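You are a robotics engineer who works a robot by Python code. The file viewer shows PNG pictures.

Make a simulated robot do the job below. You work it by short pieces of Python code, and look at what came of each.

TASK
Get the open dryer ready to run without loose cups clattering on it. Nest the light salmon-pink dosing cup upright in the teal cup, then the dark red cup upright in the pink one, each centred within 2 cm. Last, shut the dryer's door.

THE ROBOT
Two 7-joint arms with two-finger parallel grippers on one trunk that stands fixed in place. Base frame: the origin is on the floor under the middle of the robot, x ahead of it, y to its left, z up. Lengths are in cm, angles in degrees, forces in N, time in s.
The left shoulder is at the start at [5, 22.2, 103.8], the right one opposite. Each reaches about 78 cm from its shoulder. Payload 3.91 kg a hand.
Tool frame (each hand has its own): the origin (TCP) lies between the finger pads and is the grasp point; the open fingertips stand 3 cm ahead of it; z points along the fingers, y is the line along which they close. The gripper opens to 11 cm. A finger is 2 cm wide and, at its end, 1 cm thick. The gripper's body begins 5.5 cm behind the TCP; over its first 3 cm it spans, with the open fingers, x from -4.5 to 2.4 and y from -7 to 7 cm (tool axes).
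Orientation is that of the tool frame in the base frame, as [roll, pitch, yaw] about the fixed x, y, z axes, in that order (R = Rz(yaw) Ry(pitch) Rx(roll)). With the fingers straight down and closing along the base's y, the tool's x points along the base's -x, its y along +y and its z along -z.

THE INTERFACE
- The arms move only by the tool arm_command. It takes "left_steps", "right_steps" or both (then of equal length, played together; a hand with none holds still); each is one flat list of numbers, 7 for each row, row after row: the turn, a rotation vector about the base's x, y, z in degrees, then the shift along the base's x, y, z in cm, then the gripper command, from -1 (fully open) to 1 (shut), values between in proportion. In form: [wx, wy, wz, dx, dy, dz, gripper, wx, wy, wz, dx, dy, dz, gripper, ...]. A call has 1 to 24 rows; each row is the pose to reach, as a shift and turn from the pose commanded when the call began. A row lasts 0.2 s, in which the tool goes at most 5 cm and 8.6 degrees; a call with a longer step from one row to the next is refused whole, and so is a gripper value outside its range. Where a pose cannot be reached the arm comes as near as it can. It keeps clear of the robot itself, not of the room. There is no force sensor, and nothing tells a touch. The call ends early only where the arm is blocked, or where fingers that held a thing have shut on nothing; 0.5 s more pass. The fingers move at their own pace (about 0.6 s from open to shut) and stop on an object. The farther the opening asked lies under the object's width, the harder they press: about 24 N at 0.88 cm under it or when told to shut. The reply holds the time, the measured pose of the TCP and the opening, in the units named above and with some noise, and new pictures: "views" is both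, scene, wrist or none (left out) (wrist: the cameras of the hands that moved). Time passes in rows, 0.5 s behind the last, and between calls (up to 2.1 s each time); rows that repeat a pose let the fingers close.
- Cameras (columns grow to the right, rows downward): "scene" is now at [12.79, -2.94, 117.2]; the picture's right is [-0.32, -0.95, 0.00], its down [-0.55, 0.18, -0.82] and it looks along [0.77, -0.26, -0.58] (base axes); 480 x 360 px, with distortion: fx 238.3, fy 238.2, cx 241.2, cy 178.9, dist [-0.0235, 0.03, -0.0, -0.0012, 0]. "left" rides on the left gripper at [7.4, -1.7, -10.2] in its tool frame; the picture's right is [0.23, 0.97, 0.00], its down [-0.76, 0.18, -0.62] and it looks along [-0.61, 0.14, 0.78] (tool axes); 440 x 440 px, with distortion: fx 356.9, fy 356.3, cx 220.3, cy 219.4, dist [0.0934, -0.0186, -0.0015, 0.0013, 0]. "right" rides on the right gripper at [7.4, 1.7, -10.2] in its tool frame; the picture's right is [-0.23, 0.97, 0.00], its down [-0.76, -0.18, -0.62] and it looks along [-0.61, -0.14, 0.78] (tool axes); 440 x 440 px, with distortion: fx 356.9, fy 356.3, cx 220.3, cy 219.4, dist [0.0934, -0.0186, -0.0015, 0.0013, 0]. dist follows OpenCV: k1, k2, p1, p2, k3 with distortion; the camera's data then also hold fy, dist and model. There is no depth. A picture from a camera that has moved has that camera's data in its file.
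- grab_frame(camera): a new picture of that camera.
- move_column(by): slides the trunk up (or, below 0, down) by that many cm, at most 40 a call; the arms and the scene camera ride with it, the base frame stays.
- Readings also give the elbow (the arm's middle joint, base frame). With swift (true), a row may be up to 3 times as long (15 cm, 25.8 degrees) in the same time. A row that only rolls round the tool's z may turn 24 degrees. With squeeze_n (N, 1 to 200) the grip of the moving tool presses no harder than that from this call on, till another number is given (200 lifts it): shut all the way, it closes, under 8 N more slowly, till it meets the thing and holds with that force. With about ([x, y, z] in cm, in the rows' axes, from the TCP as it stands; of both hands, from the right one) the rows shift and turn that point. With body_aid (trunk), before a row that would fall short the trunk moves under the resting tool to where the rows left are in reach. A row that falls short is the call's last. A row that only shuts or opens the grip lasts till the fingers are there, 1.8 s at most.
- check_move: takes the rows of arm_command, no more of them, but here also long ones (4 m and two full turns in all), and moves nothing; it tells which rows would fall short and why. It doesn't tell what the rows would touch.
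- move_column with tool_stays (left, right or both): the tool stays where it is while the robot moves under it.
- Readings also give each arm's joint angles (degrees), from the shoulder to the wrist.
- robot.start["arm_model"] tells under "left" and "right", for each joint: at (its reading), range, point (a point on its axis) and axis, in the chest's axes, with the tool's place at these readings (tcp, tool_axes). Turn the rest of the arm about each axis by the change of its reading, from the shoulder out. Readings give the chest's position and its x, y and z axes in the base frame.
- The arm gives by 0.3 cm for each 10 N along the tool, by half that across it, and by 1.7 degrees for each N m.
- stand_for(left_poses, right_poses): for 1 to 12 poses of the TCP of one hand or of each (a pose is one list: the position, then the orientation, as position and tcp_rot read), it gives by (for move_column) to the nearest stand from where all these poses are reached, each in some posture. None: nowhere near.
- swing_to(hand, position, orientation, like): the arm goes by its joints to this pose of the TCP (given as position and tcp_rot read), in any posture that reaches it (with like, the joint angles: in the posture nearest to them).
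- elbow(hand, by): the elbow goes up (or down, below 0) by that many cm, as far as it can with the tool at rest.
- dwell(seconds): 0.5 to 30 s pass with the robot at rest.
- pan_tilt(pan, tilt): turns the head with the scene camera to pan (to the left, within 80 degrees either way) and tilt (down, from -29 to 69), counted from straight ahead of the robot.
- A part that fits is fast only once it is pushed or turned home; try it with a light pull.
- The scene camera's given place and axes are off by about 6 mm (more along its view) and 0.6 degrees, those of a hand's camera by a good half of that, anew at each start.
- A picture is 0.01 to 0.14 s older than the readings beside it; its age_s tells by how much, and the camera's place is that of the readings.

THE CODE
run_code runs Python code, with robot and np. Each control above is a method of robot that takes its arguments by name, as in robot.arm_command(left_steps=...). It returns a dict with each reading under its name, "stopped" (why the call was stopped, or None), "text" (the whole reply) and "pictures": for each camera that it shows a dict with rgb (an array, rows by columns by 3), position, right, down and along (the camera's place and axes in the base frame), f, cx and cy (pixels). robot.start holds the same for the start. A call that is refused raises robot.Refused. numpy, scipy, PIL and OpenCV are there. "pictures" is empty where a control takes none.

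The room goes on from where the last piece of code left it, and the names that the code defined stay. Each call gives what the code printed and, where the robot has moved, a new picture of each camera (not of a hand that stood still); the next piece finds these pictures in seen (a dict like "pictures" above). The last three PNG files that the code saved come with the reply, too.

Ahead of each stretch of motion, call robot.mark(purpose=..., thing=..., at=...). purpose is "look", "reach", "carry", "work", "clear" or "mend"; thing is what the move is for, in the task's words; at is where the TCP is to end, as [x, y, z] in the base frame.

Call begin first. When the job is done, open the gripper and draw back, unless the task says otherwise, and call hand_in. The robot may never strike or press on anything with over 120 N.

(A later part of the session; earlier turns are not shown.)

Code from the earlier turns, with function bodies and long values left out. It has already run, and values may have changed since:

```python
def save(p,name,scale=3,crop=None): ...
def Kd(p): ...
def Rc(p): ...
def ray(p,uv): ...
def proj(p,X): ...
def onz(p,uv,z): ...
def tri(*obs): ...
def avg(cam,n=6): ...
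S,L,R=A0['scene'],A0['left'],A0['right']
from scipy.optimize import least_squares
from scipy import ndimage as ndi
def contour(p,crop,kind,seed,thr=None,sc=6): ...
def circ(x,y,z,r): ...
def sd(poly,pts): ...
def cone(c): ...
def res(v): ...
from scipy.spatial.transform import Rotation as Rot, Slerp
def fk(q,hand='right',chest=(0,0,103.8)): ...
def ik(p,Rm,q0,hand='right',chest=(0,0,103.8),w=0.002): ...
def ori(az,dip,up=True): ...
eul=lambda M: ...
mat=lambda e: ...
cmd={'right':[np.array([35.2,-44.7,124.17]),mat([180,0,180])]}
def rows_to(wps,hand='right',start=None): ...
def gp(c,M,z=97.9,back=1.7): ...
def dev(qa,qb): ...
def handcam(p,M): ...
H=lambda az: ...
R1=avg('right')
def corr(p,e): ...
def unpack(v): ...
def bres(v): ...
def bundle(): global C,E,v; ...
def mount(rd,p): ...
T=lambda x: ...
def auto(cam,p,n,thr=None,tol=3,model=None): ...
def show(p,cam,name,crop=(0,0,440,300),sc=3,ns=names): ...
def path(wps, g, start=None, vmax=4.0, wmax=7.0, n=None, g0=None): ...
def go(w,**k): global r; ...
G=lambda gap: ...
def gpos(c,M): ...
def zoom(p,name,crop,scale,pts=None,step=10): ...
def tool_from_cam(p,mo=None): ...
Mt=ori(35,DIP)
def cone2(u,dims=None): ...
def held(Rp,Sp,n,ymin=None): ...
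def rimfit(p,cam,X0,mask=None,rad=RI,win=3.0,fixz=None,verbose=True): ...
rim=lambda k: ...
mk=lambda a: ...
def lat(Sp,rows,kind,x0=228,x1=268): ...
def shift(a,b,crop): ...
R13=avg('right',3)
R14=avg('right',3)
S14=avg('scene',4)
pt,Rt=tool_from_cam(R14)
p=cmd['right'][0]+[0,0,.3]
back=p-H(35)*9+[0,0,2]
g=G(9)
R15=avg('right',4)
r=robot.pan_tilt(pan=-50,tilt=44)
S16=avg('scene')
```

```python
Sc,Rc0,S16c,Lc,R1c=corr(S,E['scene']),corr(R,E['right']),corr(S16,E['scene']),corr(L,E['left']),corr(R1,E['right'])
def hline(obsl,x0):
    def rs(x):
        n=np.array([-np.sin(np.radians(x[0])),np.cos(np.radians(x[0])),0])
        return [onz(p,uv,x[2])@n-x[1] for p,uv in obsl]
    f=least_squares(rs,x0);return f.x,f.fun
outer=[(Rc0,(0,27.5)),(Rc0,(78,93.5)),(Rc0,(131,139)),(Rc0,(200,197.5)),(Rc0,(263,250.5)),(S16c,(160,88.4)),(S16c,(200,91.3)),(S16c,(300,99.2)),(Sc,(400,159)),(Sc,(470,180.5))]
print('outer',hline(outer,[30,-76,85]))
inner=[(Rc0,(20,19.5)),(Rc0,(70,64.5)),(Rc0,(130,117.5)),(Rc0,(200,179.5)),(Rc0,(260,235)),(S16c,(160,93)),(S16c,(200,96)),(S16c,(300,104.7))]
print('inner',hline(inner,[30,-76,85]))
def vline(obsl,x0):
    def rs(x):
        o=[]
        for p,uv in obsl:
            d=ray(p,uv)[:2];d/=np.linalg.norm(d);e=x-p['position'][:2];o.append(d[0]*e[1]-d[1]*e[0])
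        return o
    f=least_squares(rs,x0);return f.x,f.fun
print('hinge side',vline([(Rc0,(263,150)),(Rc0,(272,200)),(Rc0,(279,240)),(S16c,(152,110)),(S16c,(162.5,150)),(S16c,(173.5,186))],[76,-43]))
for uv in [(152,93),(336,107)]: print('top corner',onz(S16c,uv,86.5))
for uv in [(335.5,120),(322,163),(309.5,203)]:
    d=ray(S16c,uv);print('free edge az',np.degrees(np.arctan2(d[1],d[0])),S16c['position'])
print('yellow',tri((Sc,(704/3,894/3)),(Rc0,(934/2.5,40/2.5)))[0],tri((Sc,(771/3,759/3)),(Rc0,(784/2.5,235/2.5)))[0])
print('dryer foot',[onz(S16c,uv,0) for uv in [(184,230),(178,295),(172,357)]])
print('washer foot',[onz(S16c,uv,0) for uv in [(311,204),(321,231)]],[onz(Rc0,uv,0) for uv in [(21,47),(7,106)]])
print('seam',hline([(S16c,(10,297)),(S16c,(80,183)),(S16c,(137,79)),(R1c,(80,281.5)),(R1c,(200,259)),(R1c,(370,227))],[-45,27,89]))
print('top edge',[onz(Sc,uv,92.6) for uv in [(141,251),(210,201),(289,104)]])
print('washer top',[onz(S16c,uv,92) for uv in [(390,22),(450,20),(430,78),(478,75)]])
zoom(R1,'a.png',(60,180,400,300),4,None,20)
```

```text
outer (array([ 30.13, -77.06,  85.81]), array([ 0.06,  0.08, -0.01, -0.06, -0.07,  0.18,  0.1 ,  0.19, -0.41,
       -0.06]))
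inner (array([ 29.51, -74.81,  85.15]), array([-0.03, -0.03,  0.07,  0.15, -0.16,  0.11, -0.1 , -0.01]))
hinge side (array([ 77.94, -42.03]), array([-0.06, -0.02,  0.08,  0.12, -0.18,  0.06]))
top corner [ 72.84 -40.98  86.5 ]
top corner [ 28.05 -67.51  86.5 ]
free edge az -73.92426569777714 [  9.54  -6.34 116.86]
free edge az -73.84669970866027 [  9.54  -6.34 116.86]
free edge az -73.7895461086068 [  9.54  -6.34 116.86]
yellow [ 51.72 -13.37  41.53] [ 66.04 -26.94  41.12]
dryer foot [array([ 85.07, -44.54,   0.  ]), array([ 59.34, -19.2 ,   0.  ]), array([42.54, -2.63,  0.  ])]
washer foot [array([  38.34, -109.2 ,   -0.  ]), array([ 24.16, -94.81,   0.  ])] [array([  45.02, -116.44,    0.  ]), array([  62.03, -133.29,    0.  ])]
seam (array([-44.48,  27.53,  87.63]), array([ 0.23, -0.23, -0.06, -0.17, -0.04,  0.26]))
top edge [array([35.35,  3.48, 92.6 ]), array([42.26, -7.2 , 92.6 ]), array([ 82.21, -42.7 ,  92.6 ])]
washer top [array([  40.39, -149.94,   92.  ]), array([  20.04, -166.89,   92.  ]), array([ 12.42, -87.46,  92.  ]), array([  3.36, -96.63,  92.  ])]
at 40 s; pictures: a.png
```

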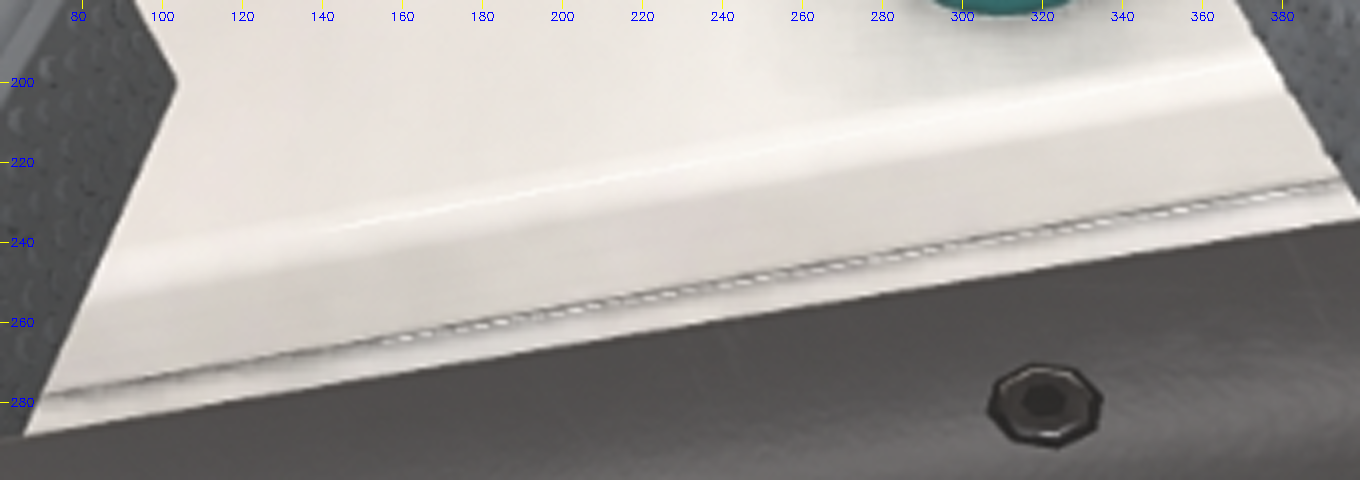

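```python
nF=np.array([.7007,.7135,0])
def onplane(p,uv,n,d):
    rr=ray(p,uv);return p['position']+rr*(d-p['position']@n)/(rr@n)
print('2nd dryer handle',[onplane(Rc0,uv,nF,24.3) for uv in [(208,224),(208,260),(229,225),(231,259)]])
print('2nd door top far corner',[onz(S16c,uv,85.6)@nF for uv in [(179,35),(170,55),(164,68)]])
HG=np.array([78.4,-42.6,0])
def frame(zd,camaz):
    z=np.array(zd,float);z/=np.linalg.norm(z);x=H(camaz)
    B=np.stack([x,np.cross([0,0,-1.],x),[0,0,-1.]],1)
    ax=np.cross([0,0,-1.],z);a=np.arcsin(np.linalg.norm(ax))
    return Rot.from_rotvec(ax/max(np.linalg.norm(ax),1e-9)*a).as_matrix()@B
def doorpose(th_,M,off=2.2,rho=43,z=81.5):
    tip=HG+H(th_)*rho+H(th_+90)*off+[0,0,z];return tip-M[:,2]*3
def tiltv(az,t): return H(az)*np.sin(np.radians(t))+[0,0,-np.cos(np.radians(t))]
def sweep(cam_end,tilt_end,az_end=45):
    o=[]
    for s_ in np.linspace(0,1,9):
        zd=tiltv(-60,20)*(1-s_)+tiltv(az_end,tilt_end)*s_
        M=frame(zd,-60+(cam_end+60)*s_);o.append((doorpose(210-74.5*s_,M),M,1))
    return o
qn=np.array(r['right_joint angles'])
for cam_end,tilt_end in [(45,50),(-45,40),(-135,25)]:
    sw=sweep(cam_end,tilt_end);M0=sw[0][1]
    w=[(np.array([53,-48,104]),ori(-10,42),1),(sw[0][0]+[0,0,9],M0,1)]+sw
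    print(cam_end,robot.check_move(right_steps=rows_to(w))['text'])
    for cz in [103.8,115]:
        q=qn.copy()
        for p,M,g in w:
            q,e=ik(p,M,q,chest=(0,0,cz));print('  ',cz,p.round(0),q.round(0),round(e,1),fk(q,chest=(0,0,cz))[2][3].round(0))
```

```text
2nd dryer handle [array([ 99.38, -63.54,  44.59]), array([ 98.61, -62.78,  62.02]), array([ 90.46, -54.78,  57.99]), array([ 90.08, -54.41,  71.79])]
2nd door top far corner [np.float64(20.475450778691553), np.float64(21.253695418378623), np.float64(21.667664958381074)]
45 every row is in reach
   103.8 [ 53 -48 104] [  94.   77.  -70.   93. -108.   70.   25.] 0.0 [ 13. -51. 105.]
   103.8 [ 42. -65.  93.] [  90.   81.  -75.   69. -110.   90.   45.] 0.0 [ 12. -51. 104.]
   103.8 [ 42. -65.  84.] [  79.   83.  -81.   71. -106.   75.   50.] 0.0 [ 11. -51. 103.]
   103.8 [ 38. -59.  84.] [  79.   93.  -82.   91. -101.   73.   46.] 0.0 [  5. -52. 104.]
   103.8 [ 36. -53.  84.] [ 79. 101. -83. 106. -97.  69.  41.] 0.0 [  2. -52. 105.]
   103.8 [ 34. -46.  84.] [ 79. 105. -85. 118. -94.  64.  35.] 0.0 [ -1. -52. 105.]
   103.8 [ 34. -40.  84.] [ 80. 105. -87. 127. -94.  58.  31.] 0.0 [ -1. -51. 105.]
   103.8 [ 35. -33.  84.] [ 79. 101. -89. 133. -97.  50.  28.] 0.0 [  1. -52. 105.]
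   103.8 [ 37. -27.  84.] [  78.   92.  -90.  135. -105.   44.   28.] 0.0 [  6. -52. 104.]
   103.8 [ 40. -21.  84.] [  76.   80.  -91.  132. -114.   38.   28.] 0.0 [ 12. -51. 102.]
   103.8 [ 45. -16.  83.] [  75.   68.  -91.  125. -121.   33.   24.] 0.0 [ 18. -49. 100.]
   115 [ 53 -48 104] [  79.   82.  -75.   98. -115.   52.   33.] 0.0 [ 11. -51. 114.]
   115 [ 42. -65.  93.] [  75.   82.  -79.   70. -106.   72.   51.] 0.0 [ 11. -51. 114.]
   115 [ 42. -65.  84.] [  65.   78.  -84.   64. -103.   58.   53.] 0.0 [ 13. -51. 112.]
   115 [ 38. -59.  84.] [  63.   88.  -86.   85. -102.   53.   51.] 0.0 [  8. -52. 114.]
   115 [ 36. -53.  84.] [  61.   95.  -88.  101. -103.   48.   46.] 0.0 [  4. -52. 115.]
   115 [ 34. -46.  84.] [  60.   98.  -90.  112. -105.   42.   41.] 0.0 [  3. -52. 116.]
   115 [ 34. -40.  84.] [  59.   97.  -91.  121. -110.   36.   39.] 0.0 [  3. -52. 116.]
   115 [ 35. -33.  84.] [  58.   92.  -92.  125. -119.   31.   39.] 0.0 [  6. -52. 114.]
   115 [ 37. -27.  84.] [  57.   84.  -92.  126. -130.   28.   40.] 0.0 [  9. -52. 112.]
   115 [ 40. -21.  84.] [  56.   73.  -91.  122. -139.   26.   38.] 0.0 [ 14. -50. 109.]
   115 [ 45. -16.  83.] [  58.   62.  -92.  114. -143.   22.   32.] 0.0 [ 18. -47. 107.]
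-45 every row is in reach
   103.8 [ 53 -48 104] [  94.   77.  -70.   93. -108.   70.   25.] 0.0 [ 13. -51. 105.]
   103.8 [ 42. -65.  93.] [  90.   81.  -75.   69. -110.   90.   45.] 0.0 [ 12. -51. 104.]
   103.8 [ 42. -65.  84.] [  79.   83.  -81.   71. -106.   75.   50.] 0.0 [ 11. -51. 103.]
   103.8 [ 38. -59.  84.] [  79.   93.  -82.   90. -102.   74.   58.] 0.0 [  6. -52. 104.]
   103.8 [ 36. -53.  84.] [ 79.  99. -83. 106. -98.  72.  64.] 0.0 [  2. -52. 105.]
   103.8 [ 35. -46.  84.] [ 80. 102. -84. 118. -96.  69.  71.] 0.0 [  1. -52. 105.]
   103.8 [ 34. -40.  84.] [ 80. 101. -85. 127. -96.  65.  79.] 0.0 [  1. -52. 105.]
   103.8 [ 35. -33.  84.] [ 79.  96. -86. 132. -98.  60.  89.] 0.0 [  4. -52. 104.]
   103.8 [ 38. -27.  84.] [  79.   86.  -86.  134. -103.   56.   99.] 0.0 [  9. -52. 103.]
   103.8 [ 41. -21.  84.] [  77.   75.  -86.  130. -109.   52.  106.] 0.0 [ 15. -50. 102.]
   103.8 [ 45. -15.  84.] [  76.   63.  -86.  122. -112.   48.  110.] 0.0 [ 20. -48. 100.]
   115 [ 53 -48 104] [  79.   82.  -75.   98. -115.   52.   33.] 0.0 [ 11. -51. 114.]
   115 [ 42. -65.  93.] [  75.   82.  -79.   70. -106.   72.   51.] 0.0 [ 11. -51. 114.]
   115 [ 42. -65.  84.] [  65.   78.  -84.   64. -103.   58.   53.] 0.0 [ 13. -51. 112.]
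   115 [ 38. -59.  84.] [  63.   88.  -86.   85. -103.   55.   62.] 0.0 [  8. -52. 114.]
   115 [ 36. -53.  84.] [  62.   94.  -87.  101. -104.   51.   70.] 0.0 [  5. -52. 115.]
   115 [ 35. -46.  84.] [  61.   96.  -89.  112. -107.   47.   77.] 0.0 [  4. -52. 116.]
   115 [ 34. -40.  84.] [  60.   95.  -90.  121. -111.   44.   86.] 0.0 [  5. -52. 115.]
   115 [ 35. -33.  84.] [  60.   89.  -90.  125. -118.   42.   96.] 0.0 [  7. -52. 114.]
   115 [ 38. -27.  84.] [  59.   80.  -89.  126. -124.   41.  105.] 0.0 [ 11. -51. 111.]
   115 [ 41. -21.  84.] [  59.   70.  -88.  122. -128.   40.  110.] 0.0 [ 16. -49. 109.]
   115 [ 45. -15.  84.] [  59.   58.  -87.  114. -128.   37.  111.] 0.0 [ 20. -47. 106.]
-135 every row is in reach
   103.8 [ 53 -48 104] [  94.   77.  -70.   93. -108.   70.   25.] 0.0 [ 13. -51. 105.]
   103.8 [ 42. -65.  93.] [  90.   81.  -75.   69. -110.   90.   45.] 0.0 [ 12. -51. 104.]
   103.8 [ 42. -65.  84.] [  79.   83.  -81.   71. -106.   75.   50.] 0.0 [ 11. -51. 103.]
   103.8 [ 38. -59.  84.] [  79.   92.  -82.   90. -103.   76.   70.] 0.0 [  6. -52. 104.]
   103.8 [ 36. -53.  84.] [  79.   97.  -82.  105. -100.   76.   89.] 0.0 [  3. -52. 104.]
   103.8 [ 35. -46.  84.] [ 80.  99. -83. 117. -99.  76. 108.] 0.0 [  3. -52. 105.]
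   103.8 [ 35. -39.  84.] [ 80.  96. -83. 126. -98.  75. 129.] 0.0 [  4. -52. 104.]
   103.8 [ 36. -33.  84.] [ 80.  88. -82. 130. -99.  74. 150.] 0.0 [  8. -52. 104.]
   103.8 [ 38. -26.  84.] [  80.   77.  -82.  130. -101.   73.  170.] 0.0 [ 13. -51. 103.]
   103.8 [ 41. -20.  84.] [  32.   40.  -21.  125. -122.  107.  172.] 0.0 [ 19. -41.  85.]
   103.8 [ 45. -15.  84.] [  33.   18.  -16.  115. -138.  114.  172.] 0.0 [ 22. -31.  81.]
   115 [ 53 -48 104] [  79.   82.  -75.   98. -115.   52.   33.] 0.0 [ 11. -51. 114.]
   115 [ 42. -65.  93.] [  75.   82.  -79.   70. -106.   72.   51.] 0.0 [ 11. -51. 114.]
   115 [ 42. -65.  84.] [  65.   78.  -84.   64. -103.   58.   53.] 0.0 [ 13. -51. 112.]
   115 [ 38. -59.  84.] [  63.   87.  -85.   85. -105.   57.   74.] 0.0 [  8. -52. 114.]
   115 [ 36. -53.  84.] [  62.   92.  -86.  100. -107.   56.   94.] 0.0 [  6. -52. 115.]
   115 [ 35. -46.  84.] [  62.   93.  -87.  112. -109.   55.  114.] 0.0 [  5. -52. 115.]
   115 [ 35. -39.  84.] [  61.   90.  -87.  120. -113.   56.  134.] 0.0 [  7. -52. 114.]
   115 [ 36. -33.  84.] [  61.   83.  -87.  124. -116.   57.  154.] 0.0 [ 10. -52. 112.]
   115 [ 38. -26.  84.] [  61.   73.  -85.  124. -118.   59.  172.] 0.0 [ 14. -50. 110.]
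   115 [ 41. -20.  84.] [  25.   50.  -37.  119. -128.   80.  172.] 0.0 [ 15. -44.  97.]
   115 [ 45. -15.  84.] [  23.   28.  -28.  109. -138.   89.  172.] 0.0 [ 17. -36.  91.]
at 40 s; pictures: scene
```

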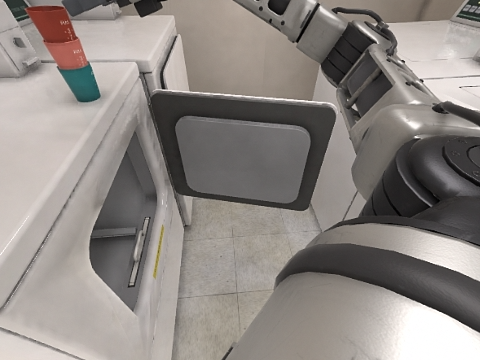

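```python
import itertools
def boxpts(x,y,z): return np.array(list(itertools.product(np.linspace(*x,7),np.linspace(*y,7),np.linspace(*z,7))))
body=np.r_[boxpts((-4.5,2.4),(-7,7),(-8.5,-5.5)),boxpts((-6,3),(-5,5),(-13,-8.5)),boxpts((5,10.5),(-1,4.5),(-14,-8.5))]
fing=np.r_[boxpts((-1,1),(-1,1),(0.5,3)),boxpts((-1.1,1.1),(-1.8,1.8),(-5.5,.5))]
sw=sweep(45,50)
for (p,M,g),s_ in zip(sw,np.linspace(0,1,9)):
    th_=210-74.5*s_;B=p+body@M.T;F=p+fing@M.T
    db=(B-HG)@H(th_+90)-1.2;df=(F-HG)@H(th_+90)-1.2;c0=df[F[:,2]<85.7].min()
    print(round(th_),'finger',c0.round(1),'body',np.hypot(np.maximum(db-c0,0),np.maximum(B[:,2]-85.7,0)).min().round(1),'body-dryer',np.hypot(np.maximum(27-B@nF,0),np.maximum(B[:,2]-92.7,0)).min().round(1))
M0=sw[0][1];p0=doorpose(210,M0,off=5.0)
n0=np.array([-.502,.865,0]);F=p0+fing@M0.T;print('gap to outer face',(-77.06-F[F[:,2]<85.8]@n0).min(),p0)
w=path([(np.array([56,-42,107.5]),ori(8,32)),(p0+[2,3.5,11.5],ori(-50,64)),(p0+[0,.6,6],M0),(p0,M0)],1,g0=G(9),vmax=3.8,wmax=7.6)
for x in w:print(x[0],(x[0]+x[1][:,2]*3).round(1),round(-77.06-(x[0]+x[1][:,2]*3)@n0,1))
t=robot.check_move(right_steps=rows_to(w))['text'];print(len(w),t)
```

```text
210 finger -1.6 body 2.2 body-dryer 35.6
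201 finger -1.9 body 2.3 body-dryer 35.4
191 finger -1.7 body 2.4 body-dryer 33.2
182 finger -1.1 body 2.3 body-dryer 30.3
173 finger -0.3 body 2.2 body-dryer 26.9
163 finger -0.2 body 2.4 body-dryer 23.2
154 finger -0.2 body 3.5 body-dryer 18.1
145 finger 0.0 body 5.0 body-dryer 12.9
136 finger 0.3 body 6.4 body-dryer 7.9
gap to outer face 1.4727543404918748 [ 43.15 -67.54  84.32]
[ 60.22 -31.22 110.36] [ 62.6 -29.7 109.3] -19.9
[ 59.09 -34.27 109.69] [ 61.6 -33.1 108.5] -17.5
[ 57.95 -37.24 108.95] [ 60.5 -36.4 107.6] -15.2
[ 56.81 -40.09 108.12] [ 59.3 -39.5 106.6] -13.1
[ 55.65 -42.8  107.23] [ 58.2 -42.5 105.6] -11.1
[ 54.48 -45.47 106.3 ] [ 56.9 -45.4 104.5] -9.2
[ 53.29 -48.12 105.33] [ 55.6 -48.3 103.4] -7.4
[ 52.09 -50.73 104.31] [ 54.3 -51.1 102.3] -5.6
[ 50.89 -53.27 103.2 ] [ 52.9 -53.8 101. ] -4.0
[ 49.69 -55.72 101.99] [ 51.5 -56.4  99.7] -2.4
[ 48.49 -58.07 100.65] [ 50.1 -58.9  98.2] -1.0
[ 47.31 -60.29  99.15] [ 48.6 -61.2  96.6] 0.3
[ 46.15 -62.36  97.47] [ 47.2 -63.3  94.8] 1.4
[ 45.01 -64.26  95.57] [ 45.8 -65.3  92.9] 2.4
[ 43.63 -66.12  92.7 ] [ 44.3 -67.1  89.9] 3.2
[ 43.15 -67.1   89.36] [ 43.7 -68.   86.5] 3.7
[ 43.15 -67.5   85.82] [ 43.7 -68.4  83. ] 4.0
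[ 43.15 -67.54  84.32] [ 43.7 -68.4  81.5] 4.0
18 every row is in reach
at 40 s; pictures: scene
```

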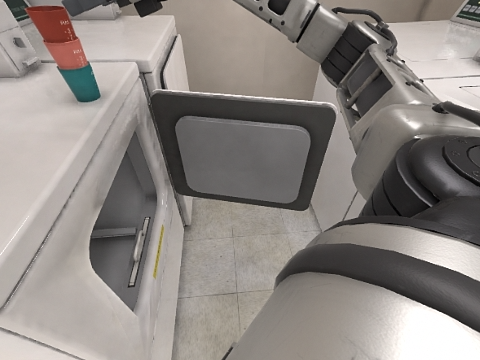

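```python
robot.mark(purpose='reach',thing="dryer's door",at=p0.tolist())
go(w,views='both')
S17=avg('scene',3);save(S17,'a.png',3)
```

```text
None [43.02, -67.63, 84.37] [-180.0, -19.7, -60.2] 0.01 [82.6, 77.7, -83.2, 59.0, -104.6, 74.2, 43.5] [13.36, -50.74, 103.04] [0.06, 0.06, 103.81]
at 44 s; pictures: scene, right, a.png
```

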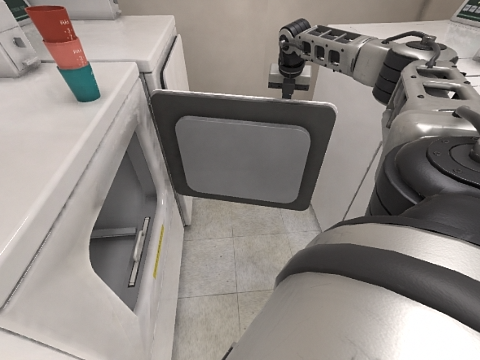

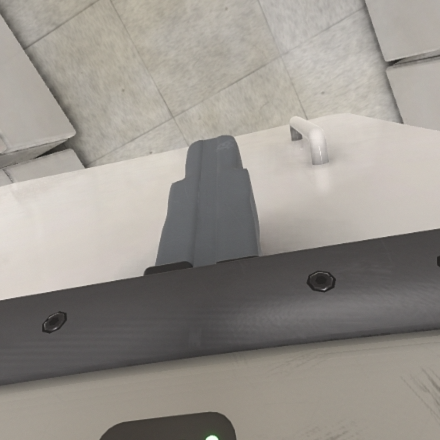

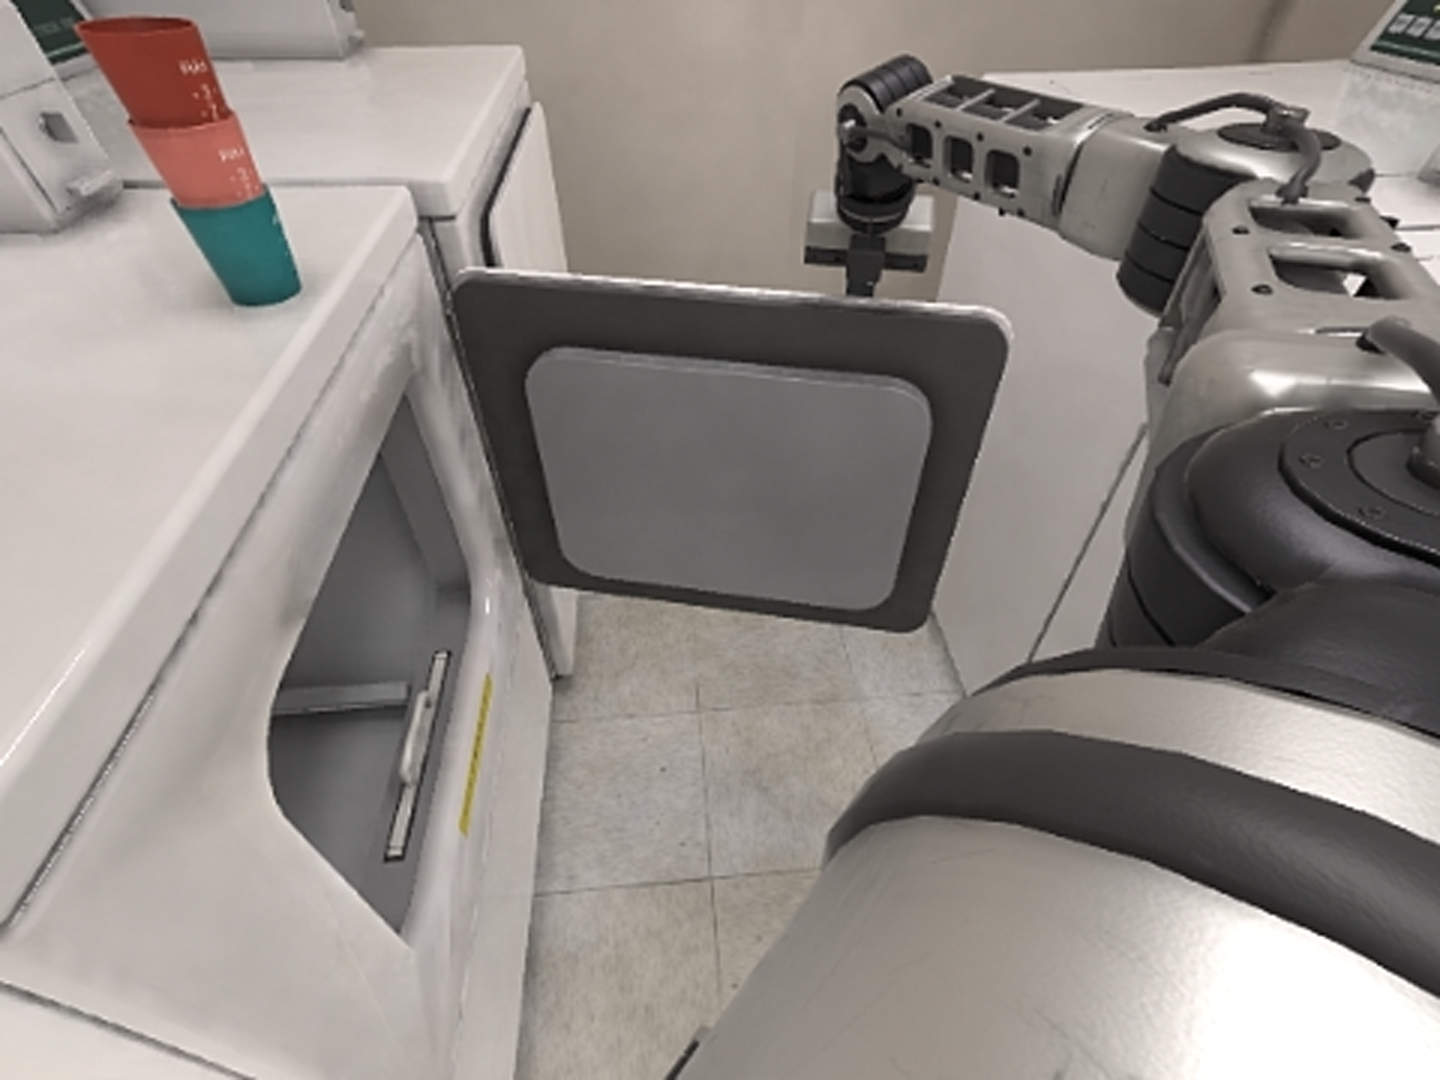

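```python
def spose(s_,extra=0):
    zd=tiltv(-60,20)*(1-s_)+tiltv(45,50)*s_
    M=frame(zd,-60+105*s_)
    off=np.interp(s_,[0,.25,.5,1],[4.0,3.7,2.6,2.2])
    return doorpose(210-74.5*s_,M,off=off+extra),M,1
wt=np.r_[.4,.45,.7,np.ones(17),.85,.6,.35];ss=np.cumsum(wt)/wt.sum()*0.945
w=[spose(x) for x in ss]
print(np.linalg.norm(np.diff([cmd['right'][0]]+[x[0] for x in w],axis=0),axis=1).round(1),(w[-1][0]+w[-1][1][:,2]*3)@nF)
t=robot.check_move(right_steps=rows_to(w))['text'];print(len(w),t);assert 'every row' in t
robot.mark(purpose='work',thing="dryer's door",at=spose(1)[0].tolist())
go(w,views='both');print(cmd['right'][0],eul(cmd['right'][1]))
S18=avg('scene',4);R18=avg('right',4);save(S18,'a.png',3);save(R18,'b.png',2.5)
```

```text
[2.  1.2 1.8 2.6 2.6 2.6 2.6 2.7 2.7 2.7 2.7 2.7 2.5 2.5 2.5 2.5 2.5 2.5
 2.5 2.5 2.2 1.5 0.9] 19.242682607675636
23 every row is in reach
None [42.75, -17.97, 83.53] [-175.3, -47.3, 37.2] 0.01 [78.9, 73.2, -94.5, 128.4, -118.5, 34.8, 26.8] [15.23, -49.68, 101.78] [-0.01, -0.04, 103.83]
[ 42.6  -17.96  83.53] [-175.29  -47.32   37.16]
at 49 s; pictures: scene, right, a.png, b.png
```

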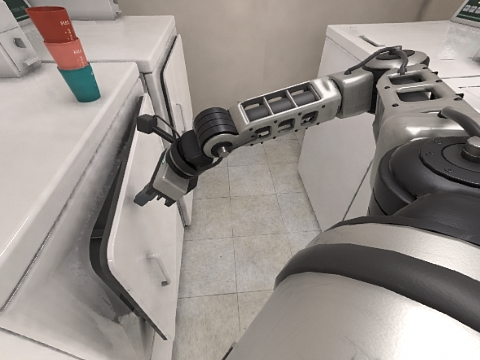

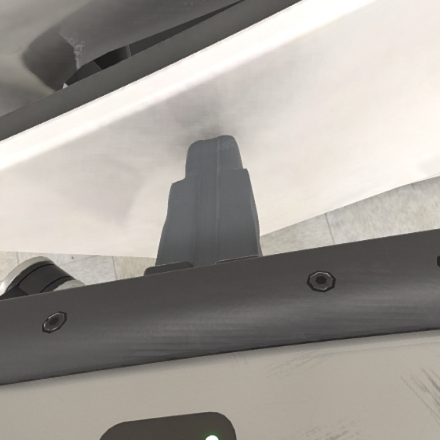

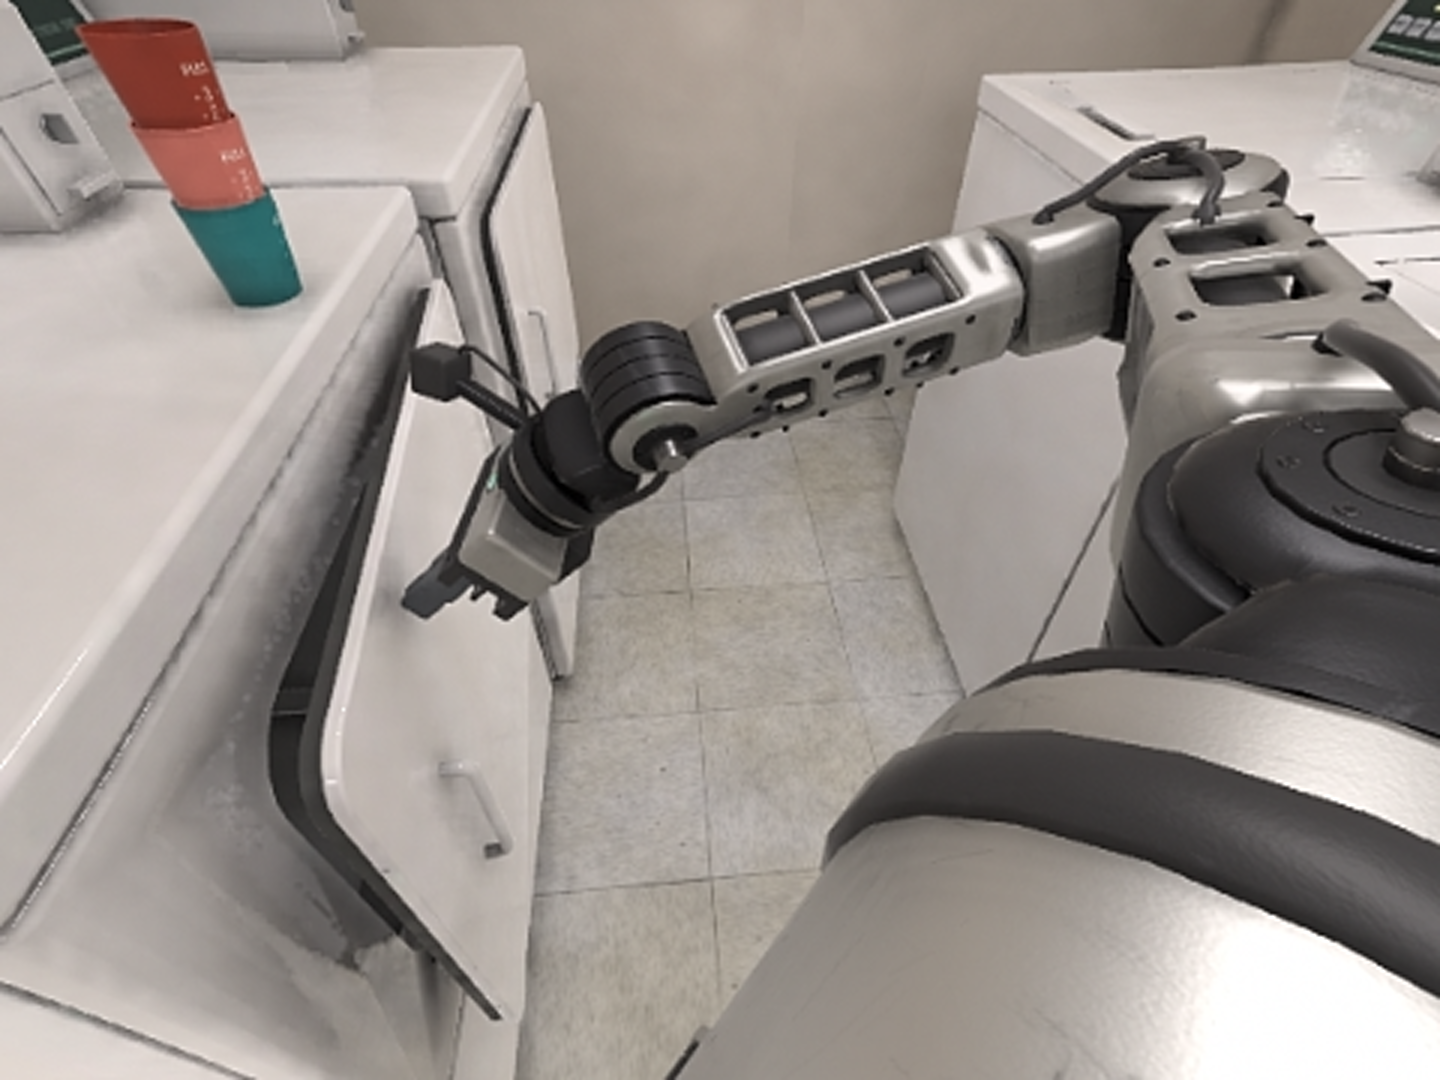

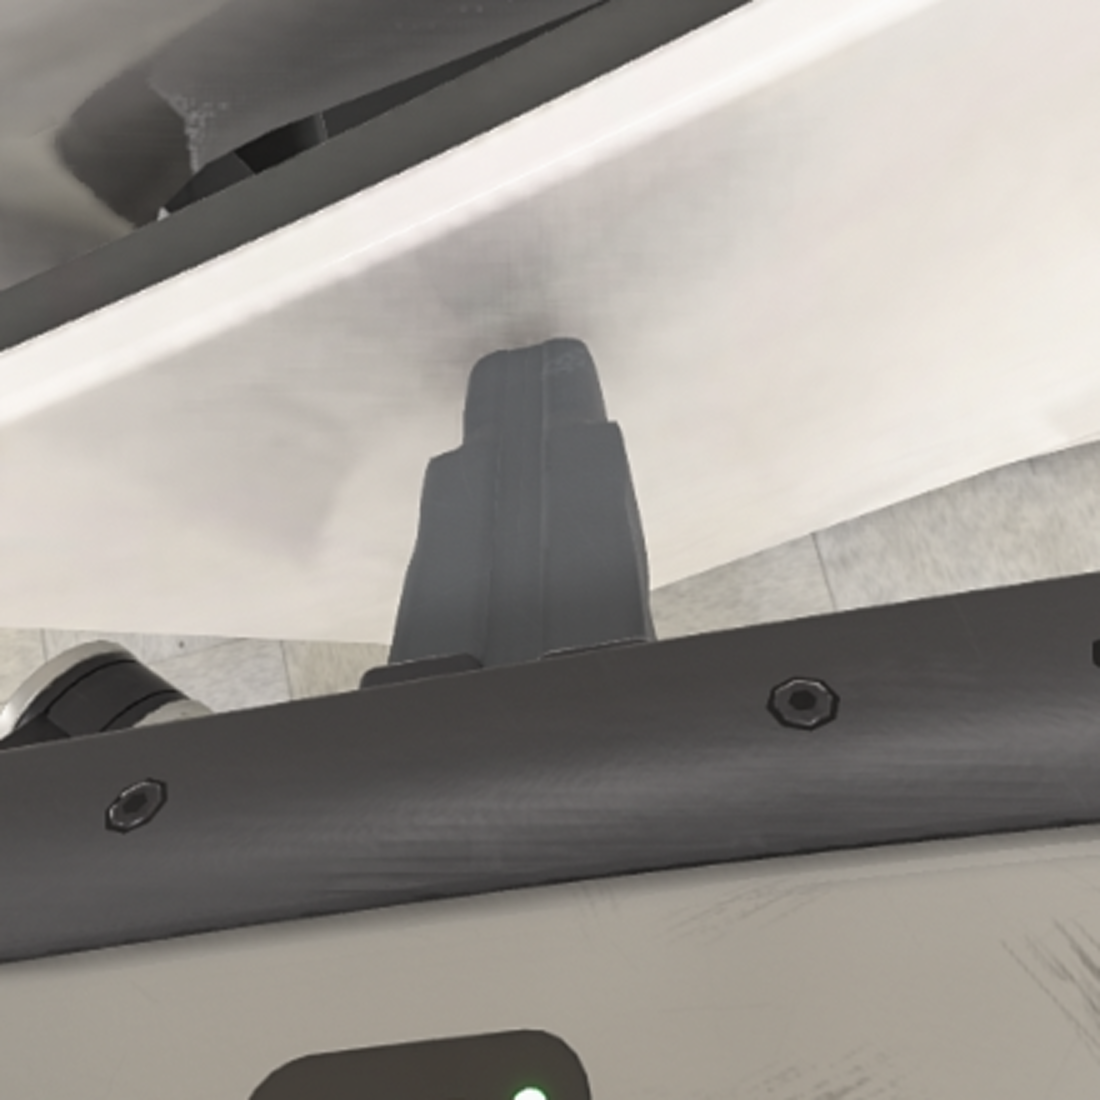

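```python
S18c,R18c=corr(S18,E['scene']),corr(R18,E['right'])
wb=[(R18c,(0,140.5)),(R18c,(150,71.5)),(R18c,(301,0)),(S18c,(322/3,750/3)),(S18c,(372/3,530/3)),(S18c,(429/3,290/3))]
x,e=hline(wb,[-39,16,85.6]);print('white/dark boundary',x,e)
for p_,uv in wb: X=onz(p_,uv,85.7);print(X,X@nF)
print('inner',[(onz(R18c,uv,85.7),onz(R18c,uv,85.7)@nF) for uv in [(0,116),(243,0)]])
print('outer',[(onz(R18c,uv,85.5),onz(R18c,uv,85.5)@nF) for uv in [(0,169),(370,0)]])
pt,Rt=np.array(r['right_position']),mat(r['right_tcp_rot']);print('tip lead',((pt+fing@Rt.T)@nF).max())
```

```text
white/dark boundary [-39.04  16.32  86.71] [ 0.01  0.03 -0.05 -0.03  0.04 -0.01]
[ 40.77 -11.09  85.7 ] 20.652944120104884
[ 45.21 -14.66  85.7 ] 21.215393000799633
[ 48.99 -17.85  85.7 ] 21.58909895766755
[35.55 -7.2  85.7 ] 19.771500053251142
[ 47.73 -16.98  85.7 ] 21.328384217833126
[ 74.58 -38.82  85.7 ] 24.559213165390954
inner [(array([ 41.48, -10.59,  85.7 ]), np.float64(21.506206425469173)), (array([ 48.37, -16.24,  85.7 ]), np.float64(22.305554873587035))]
outer [(array([ 39.92, -11.48,  85.5 ]), np.float64(19.781314217267894)), (array([ 49.77, -19.56,  85.5 ]), np.float64(20.919409277440277))]
tip lead 20.098829642547656
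at 49 s; pictures: none, as the robot has not moved
```

```python
p,Md=cmd['right'][0].copy(),cmd['right'][1];pd0=p.copy();dv=H(48)
robot.mark(purpose='work',thing="dryer's door",at=(p+dv*4.8).tolist())
go([(p+dv*d,Md,1) for d in [.8,1.8,2.7,3.4,4.0,4.45,4.8]],views='both')
print('lag',np.array(r['right_position'])-cmd['right'][0],(np.array(r['right_position'])-pd0)@dv)
S19=avg('scene',4);R19=avg('right',4);save(S19,'a.png',3);save(R19,'b.png',2.5)
```

```text
None [45.65, -14.36, 83.51] [-175.2, -46.8, 37.0] 0.01 [78.4, 63.1, -92.3, 122.8, -121.5, 38.3, 32.4] [20.07, -47.83, 100.86] [-0.04, -0.07, 103.83]
lag [-0.16  0.04 -0.02] 4.719398386024444
at 51 s; pictures: scene, right, a.png, b.png
```

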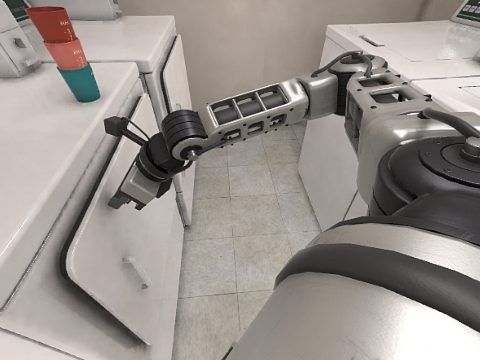

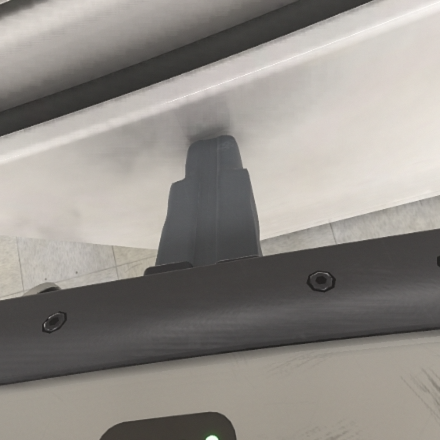

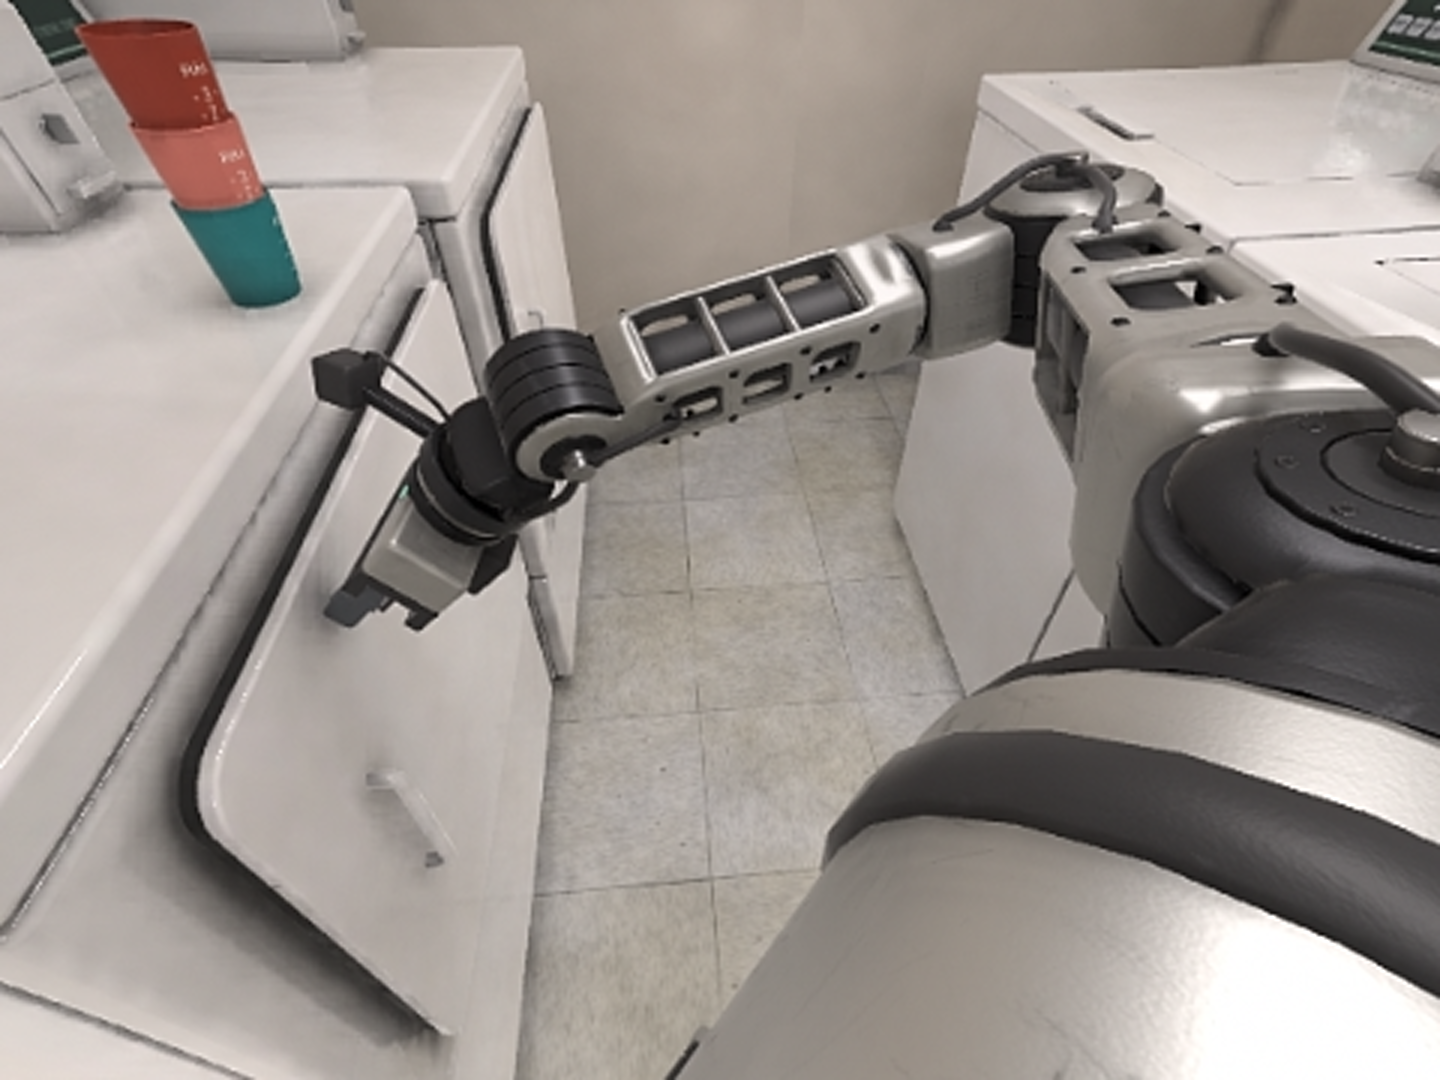

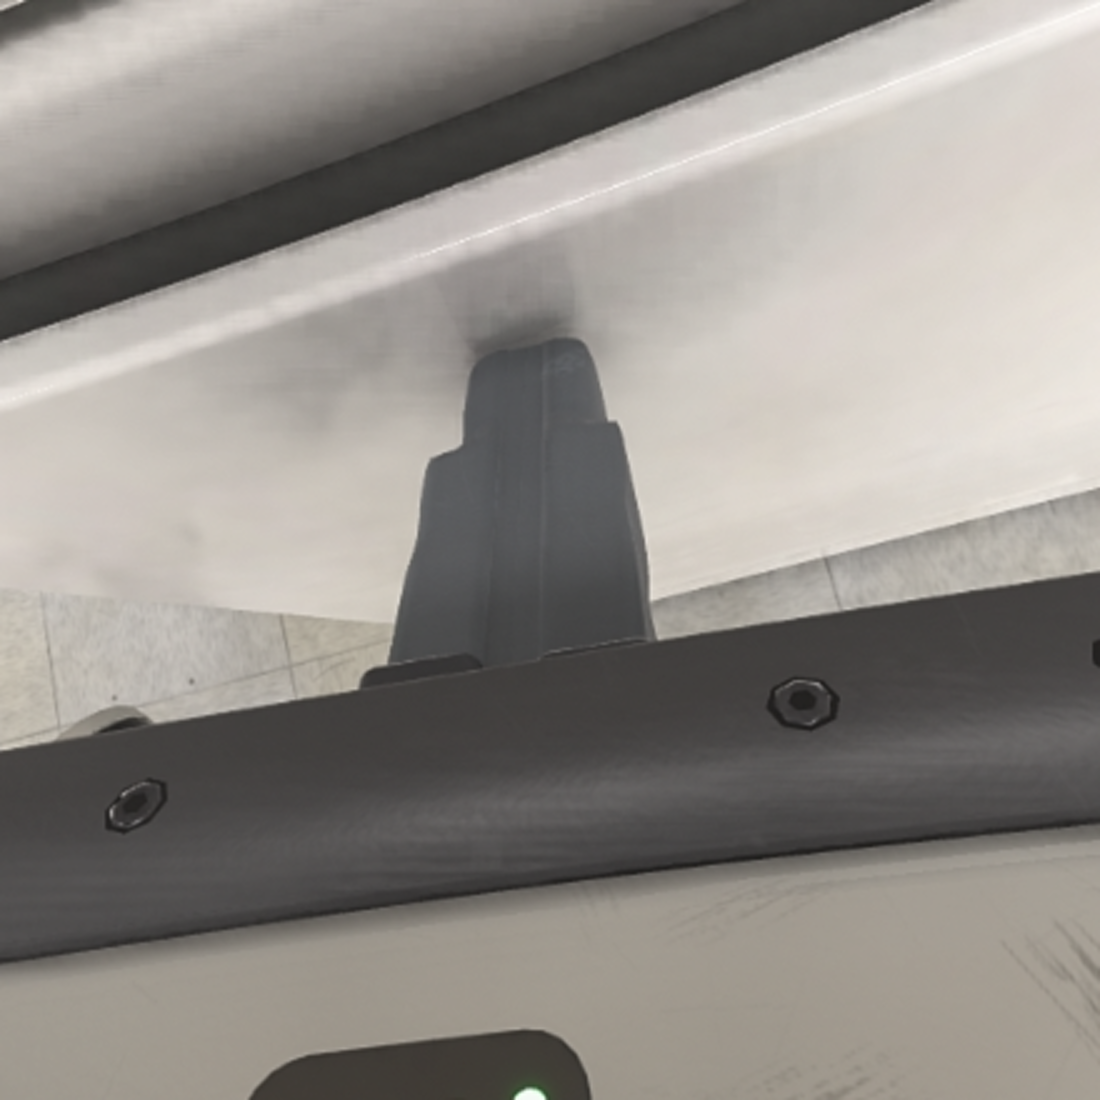

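```python
def dooredge(Rp):
    pc=corr(Rp,E['right']);im=Rp['rgb'].astype(float).mean(2);P=[]
    for x in range(10,300,20):
        col=ndi.gaussian_filter1d(im[:175,x-1:x+2].mean(1),1);g=np.gradient(col);i=int(np.argmax(g[2:-2]))+2
        y=i+.5*(g[i-1]-g[i+1])/(g[i-1]-2*g[i]+g[i+1]);P.append(onz(pc,(x,y),86.6))
    P=np.array(P);k=np.polyfit(P[:,0],P[:,1],1);return np.degrees(np.arctan(k[0])),(P@nF).mean(),np.std(P[:,1]-np.polyval(k,P[:,0]))
print(dooredge(R18),dooredge(R19))
S19c=corr(S19,E['scene'])
def ang(p,uvs,z):
    P=np.array([onz(p,uv,z) for uv in uvs]);return np.degrees(np.arctan(np.polyfit(P[:,0],P[:,1],1)[0])),P@nF
im=S19['rgb'].astype(float).mean(2)
de=[];se=[]
for y in [108,112,150,165,180,195,210,225,240]:
    x0=int(np.interp(y,[100,245],[140,69]));g=np.gradient(im[y,x0-6:x0+7]);i=int(np.argmax(g[1:-1]))+1
    de.append((x0-6+i+.5*(g[i-1]-g[i+1])/(g[i-1]-2*g[i]+g[i+1]),y))
for y in [90,100,150,170,190,210,230,250,270,290,305]:
    x0=int(np.interp(y,[80,310],[138,2]));a=max(x0-4,0);l=im[y,a:x0+5];l=l-np.linspace(l[0],l[-1],len(l));se.append((a+np.argmin(l),y))
print('door',ang(S19c,de,86.6));print('seam',ang(S19c,se,88))
zoom(S19,'a.png',(0,70,180,360),4,np.r_[de,se],20)
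```

```text
(np.float64(-39.41021146377254), np.float64(20.528375922375695), np.float64(0.0023166742814652685)) (np.float64(-44.98640262682204), np.float64(24.863660834968478), np.float64(0.003030577303215701))
door (np.float64(-44.80190613951242), array([24.6 , 24.57, 24.66, 24.72, 24.74, 24.74, 24.79, 24.79, 24.79]))
seam (np.float64(-44.73816580864882), array([27.13, 27.51, 27.46, 27.4 , 27.52, 27.45, 27.51, 27.54, 27.54,
       27.51, 27.57]))
at 51 s; pictures: a.png
```

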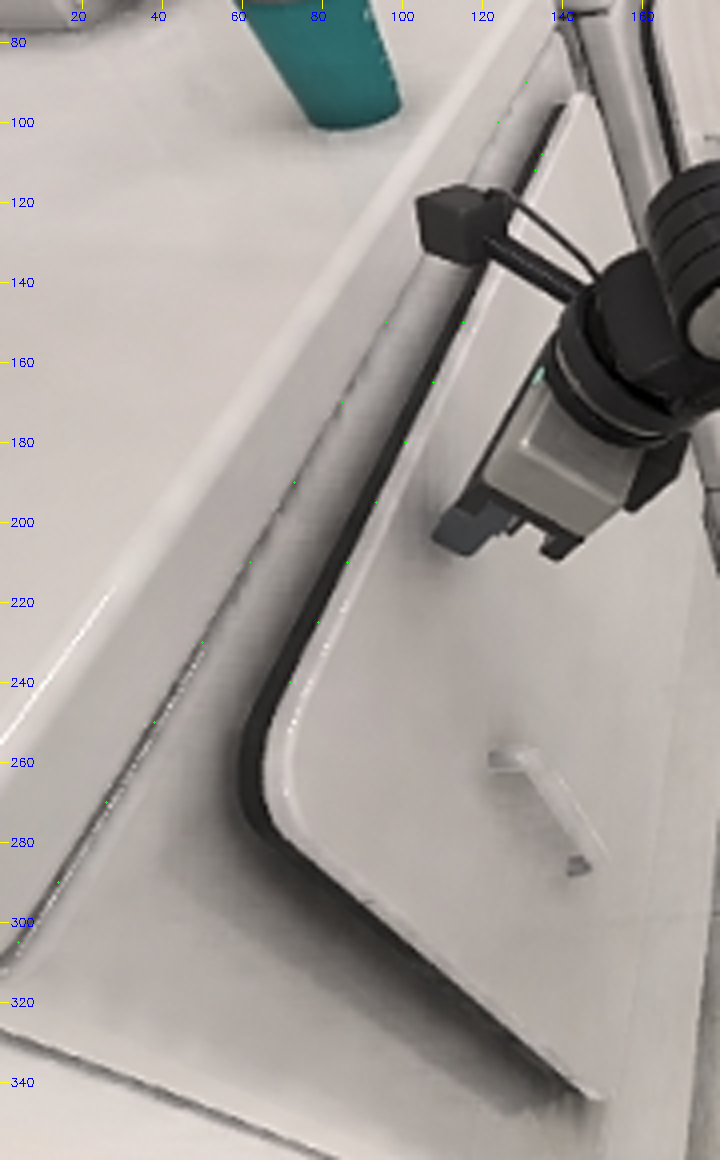

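```python
p=cmd['right'][0].copy()
go([(p+dv*d,Md,1) for d in [.35,.65]],views='both')
print('lag',np.array(r['right_position'])-cmd['right'][0],(np.array(r['right_position'])-pd0)@dv)
R20=avg('right',3);print(dooredge(R20))
```

```text
None [45.66, -14.34, 83.53] [-175.2, -46.5, 36.7] 0.01 [78.5, 62.7, -92.1, 122.6, -121.4, 39.0, 32.6] [20.12, -47.59, 100.63] [-0.0, -0.13, 103.95]
lag [-0.58 -0.43  0.  ] 4.740952588597579
(np.float64(-44.897575783360985), np.float64(24.77323126479757), np.float64(0.003156292059857468))
at 52 s; pictures: scene
```

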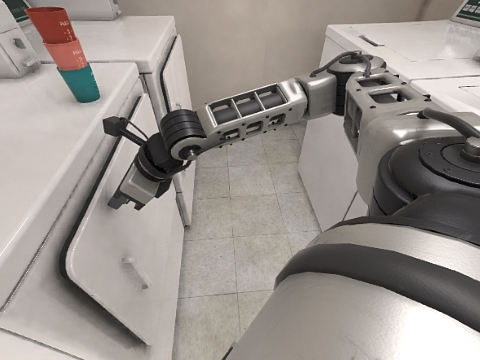

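```python
p=cmd['right'][0].copy();end=np.array([42.5,-26,91.])
a=p-dv*1.6
w=[(a,Md,1)]+path([(end,Md)],-1,start=(a,Md),g0=1,vmax=3.4)
t=robot.check_move(right_steps=rows_to(w))['text'];print(t);assert 'every row' in t
robot.mark(purpose='clear',thing="dryer's door",at=end.tolist())
go(w,views='both')
S21=avg('scene');R21=avg('right',3);S21c=corr(S21,E['scene'])
im=S21['rgb'].astype(float).mean(2);de=[]
for y in [108,112,130,150,165,180,195,210,225,240]:
    x0=int(np.interp(y,[100,245],[140,69]));g=np.gradient(im[y,x0-6:x0+7]);i=int(np.argmax(g[1:-1]))+1
    de.append((x0-6+i+.5*(g[i-1]-g[i+1])/(g[i-1]-2*g[i]+g[i+1]),y))
print('door',ang(S21c,de,86.6))
print('stack shift',shift(S16,S21,(20,2,105,105)),'coin box',shift(S16,S21,(0,25,40,80)))
XR15,_=rimfit(R15,'right',[69.3,-23.6,108.8],win=5)
pc=corr(R15,E['right'])
zoom(R15,'b.png',(140,25,300,255),4.5,np.concatenate([proj(pc,circ(XR15[0],XR15[1],z,rr)) for z,rr in [(XR15[2],2.9),(104.2,2.9),(99.63,2.9),(92.63,2.33)]]),20)
save(S21,'a.png',3)
```

```text
every row is in reach
None [42.61, -26.03, 90.99] [-175.4, -47.4, 37.3] 11.02 [85.4, 87.4, -85.4, 125.2, -83.9, 42.8, -4.3] [8.2, -51.84, 104.21] [-0.06, -0.1, 103.87]
door (np.float64(-44.81685694560758), array([24.59, 24.59, 24.62, 24.69, 24.72, 24.72, 24.74, 24.79, 24.81,
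       24.81]))
stack shift [0.04 0.52] coin box [0.42 0.49]
[ 69.37 -23.63 108.93] 71 0.17
at 54 s; pictures: scene, right, b.png, a.png
```

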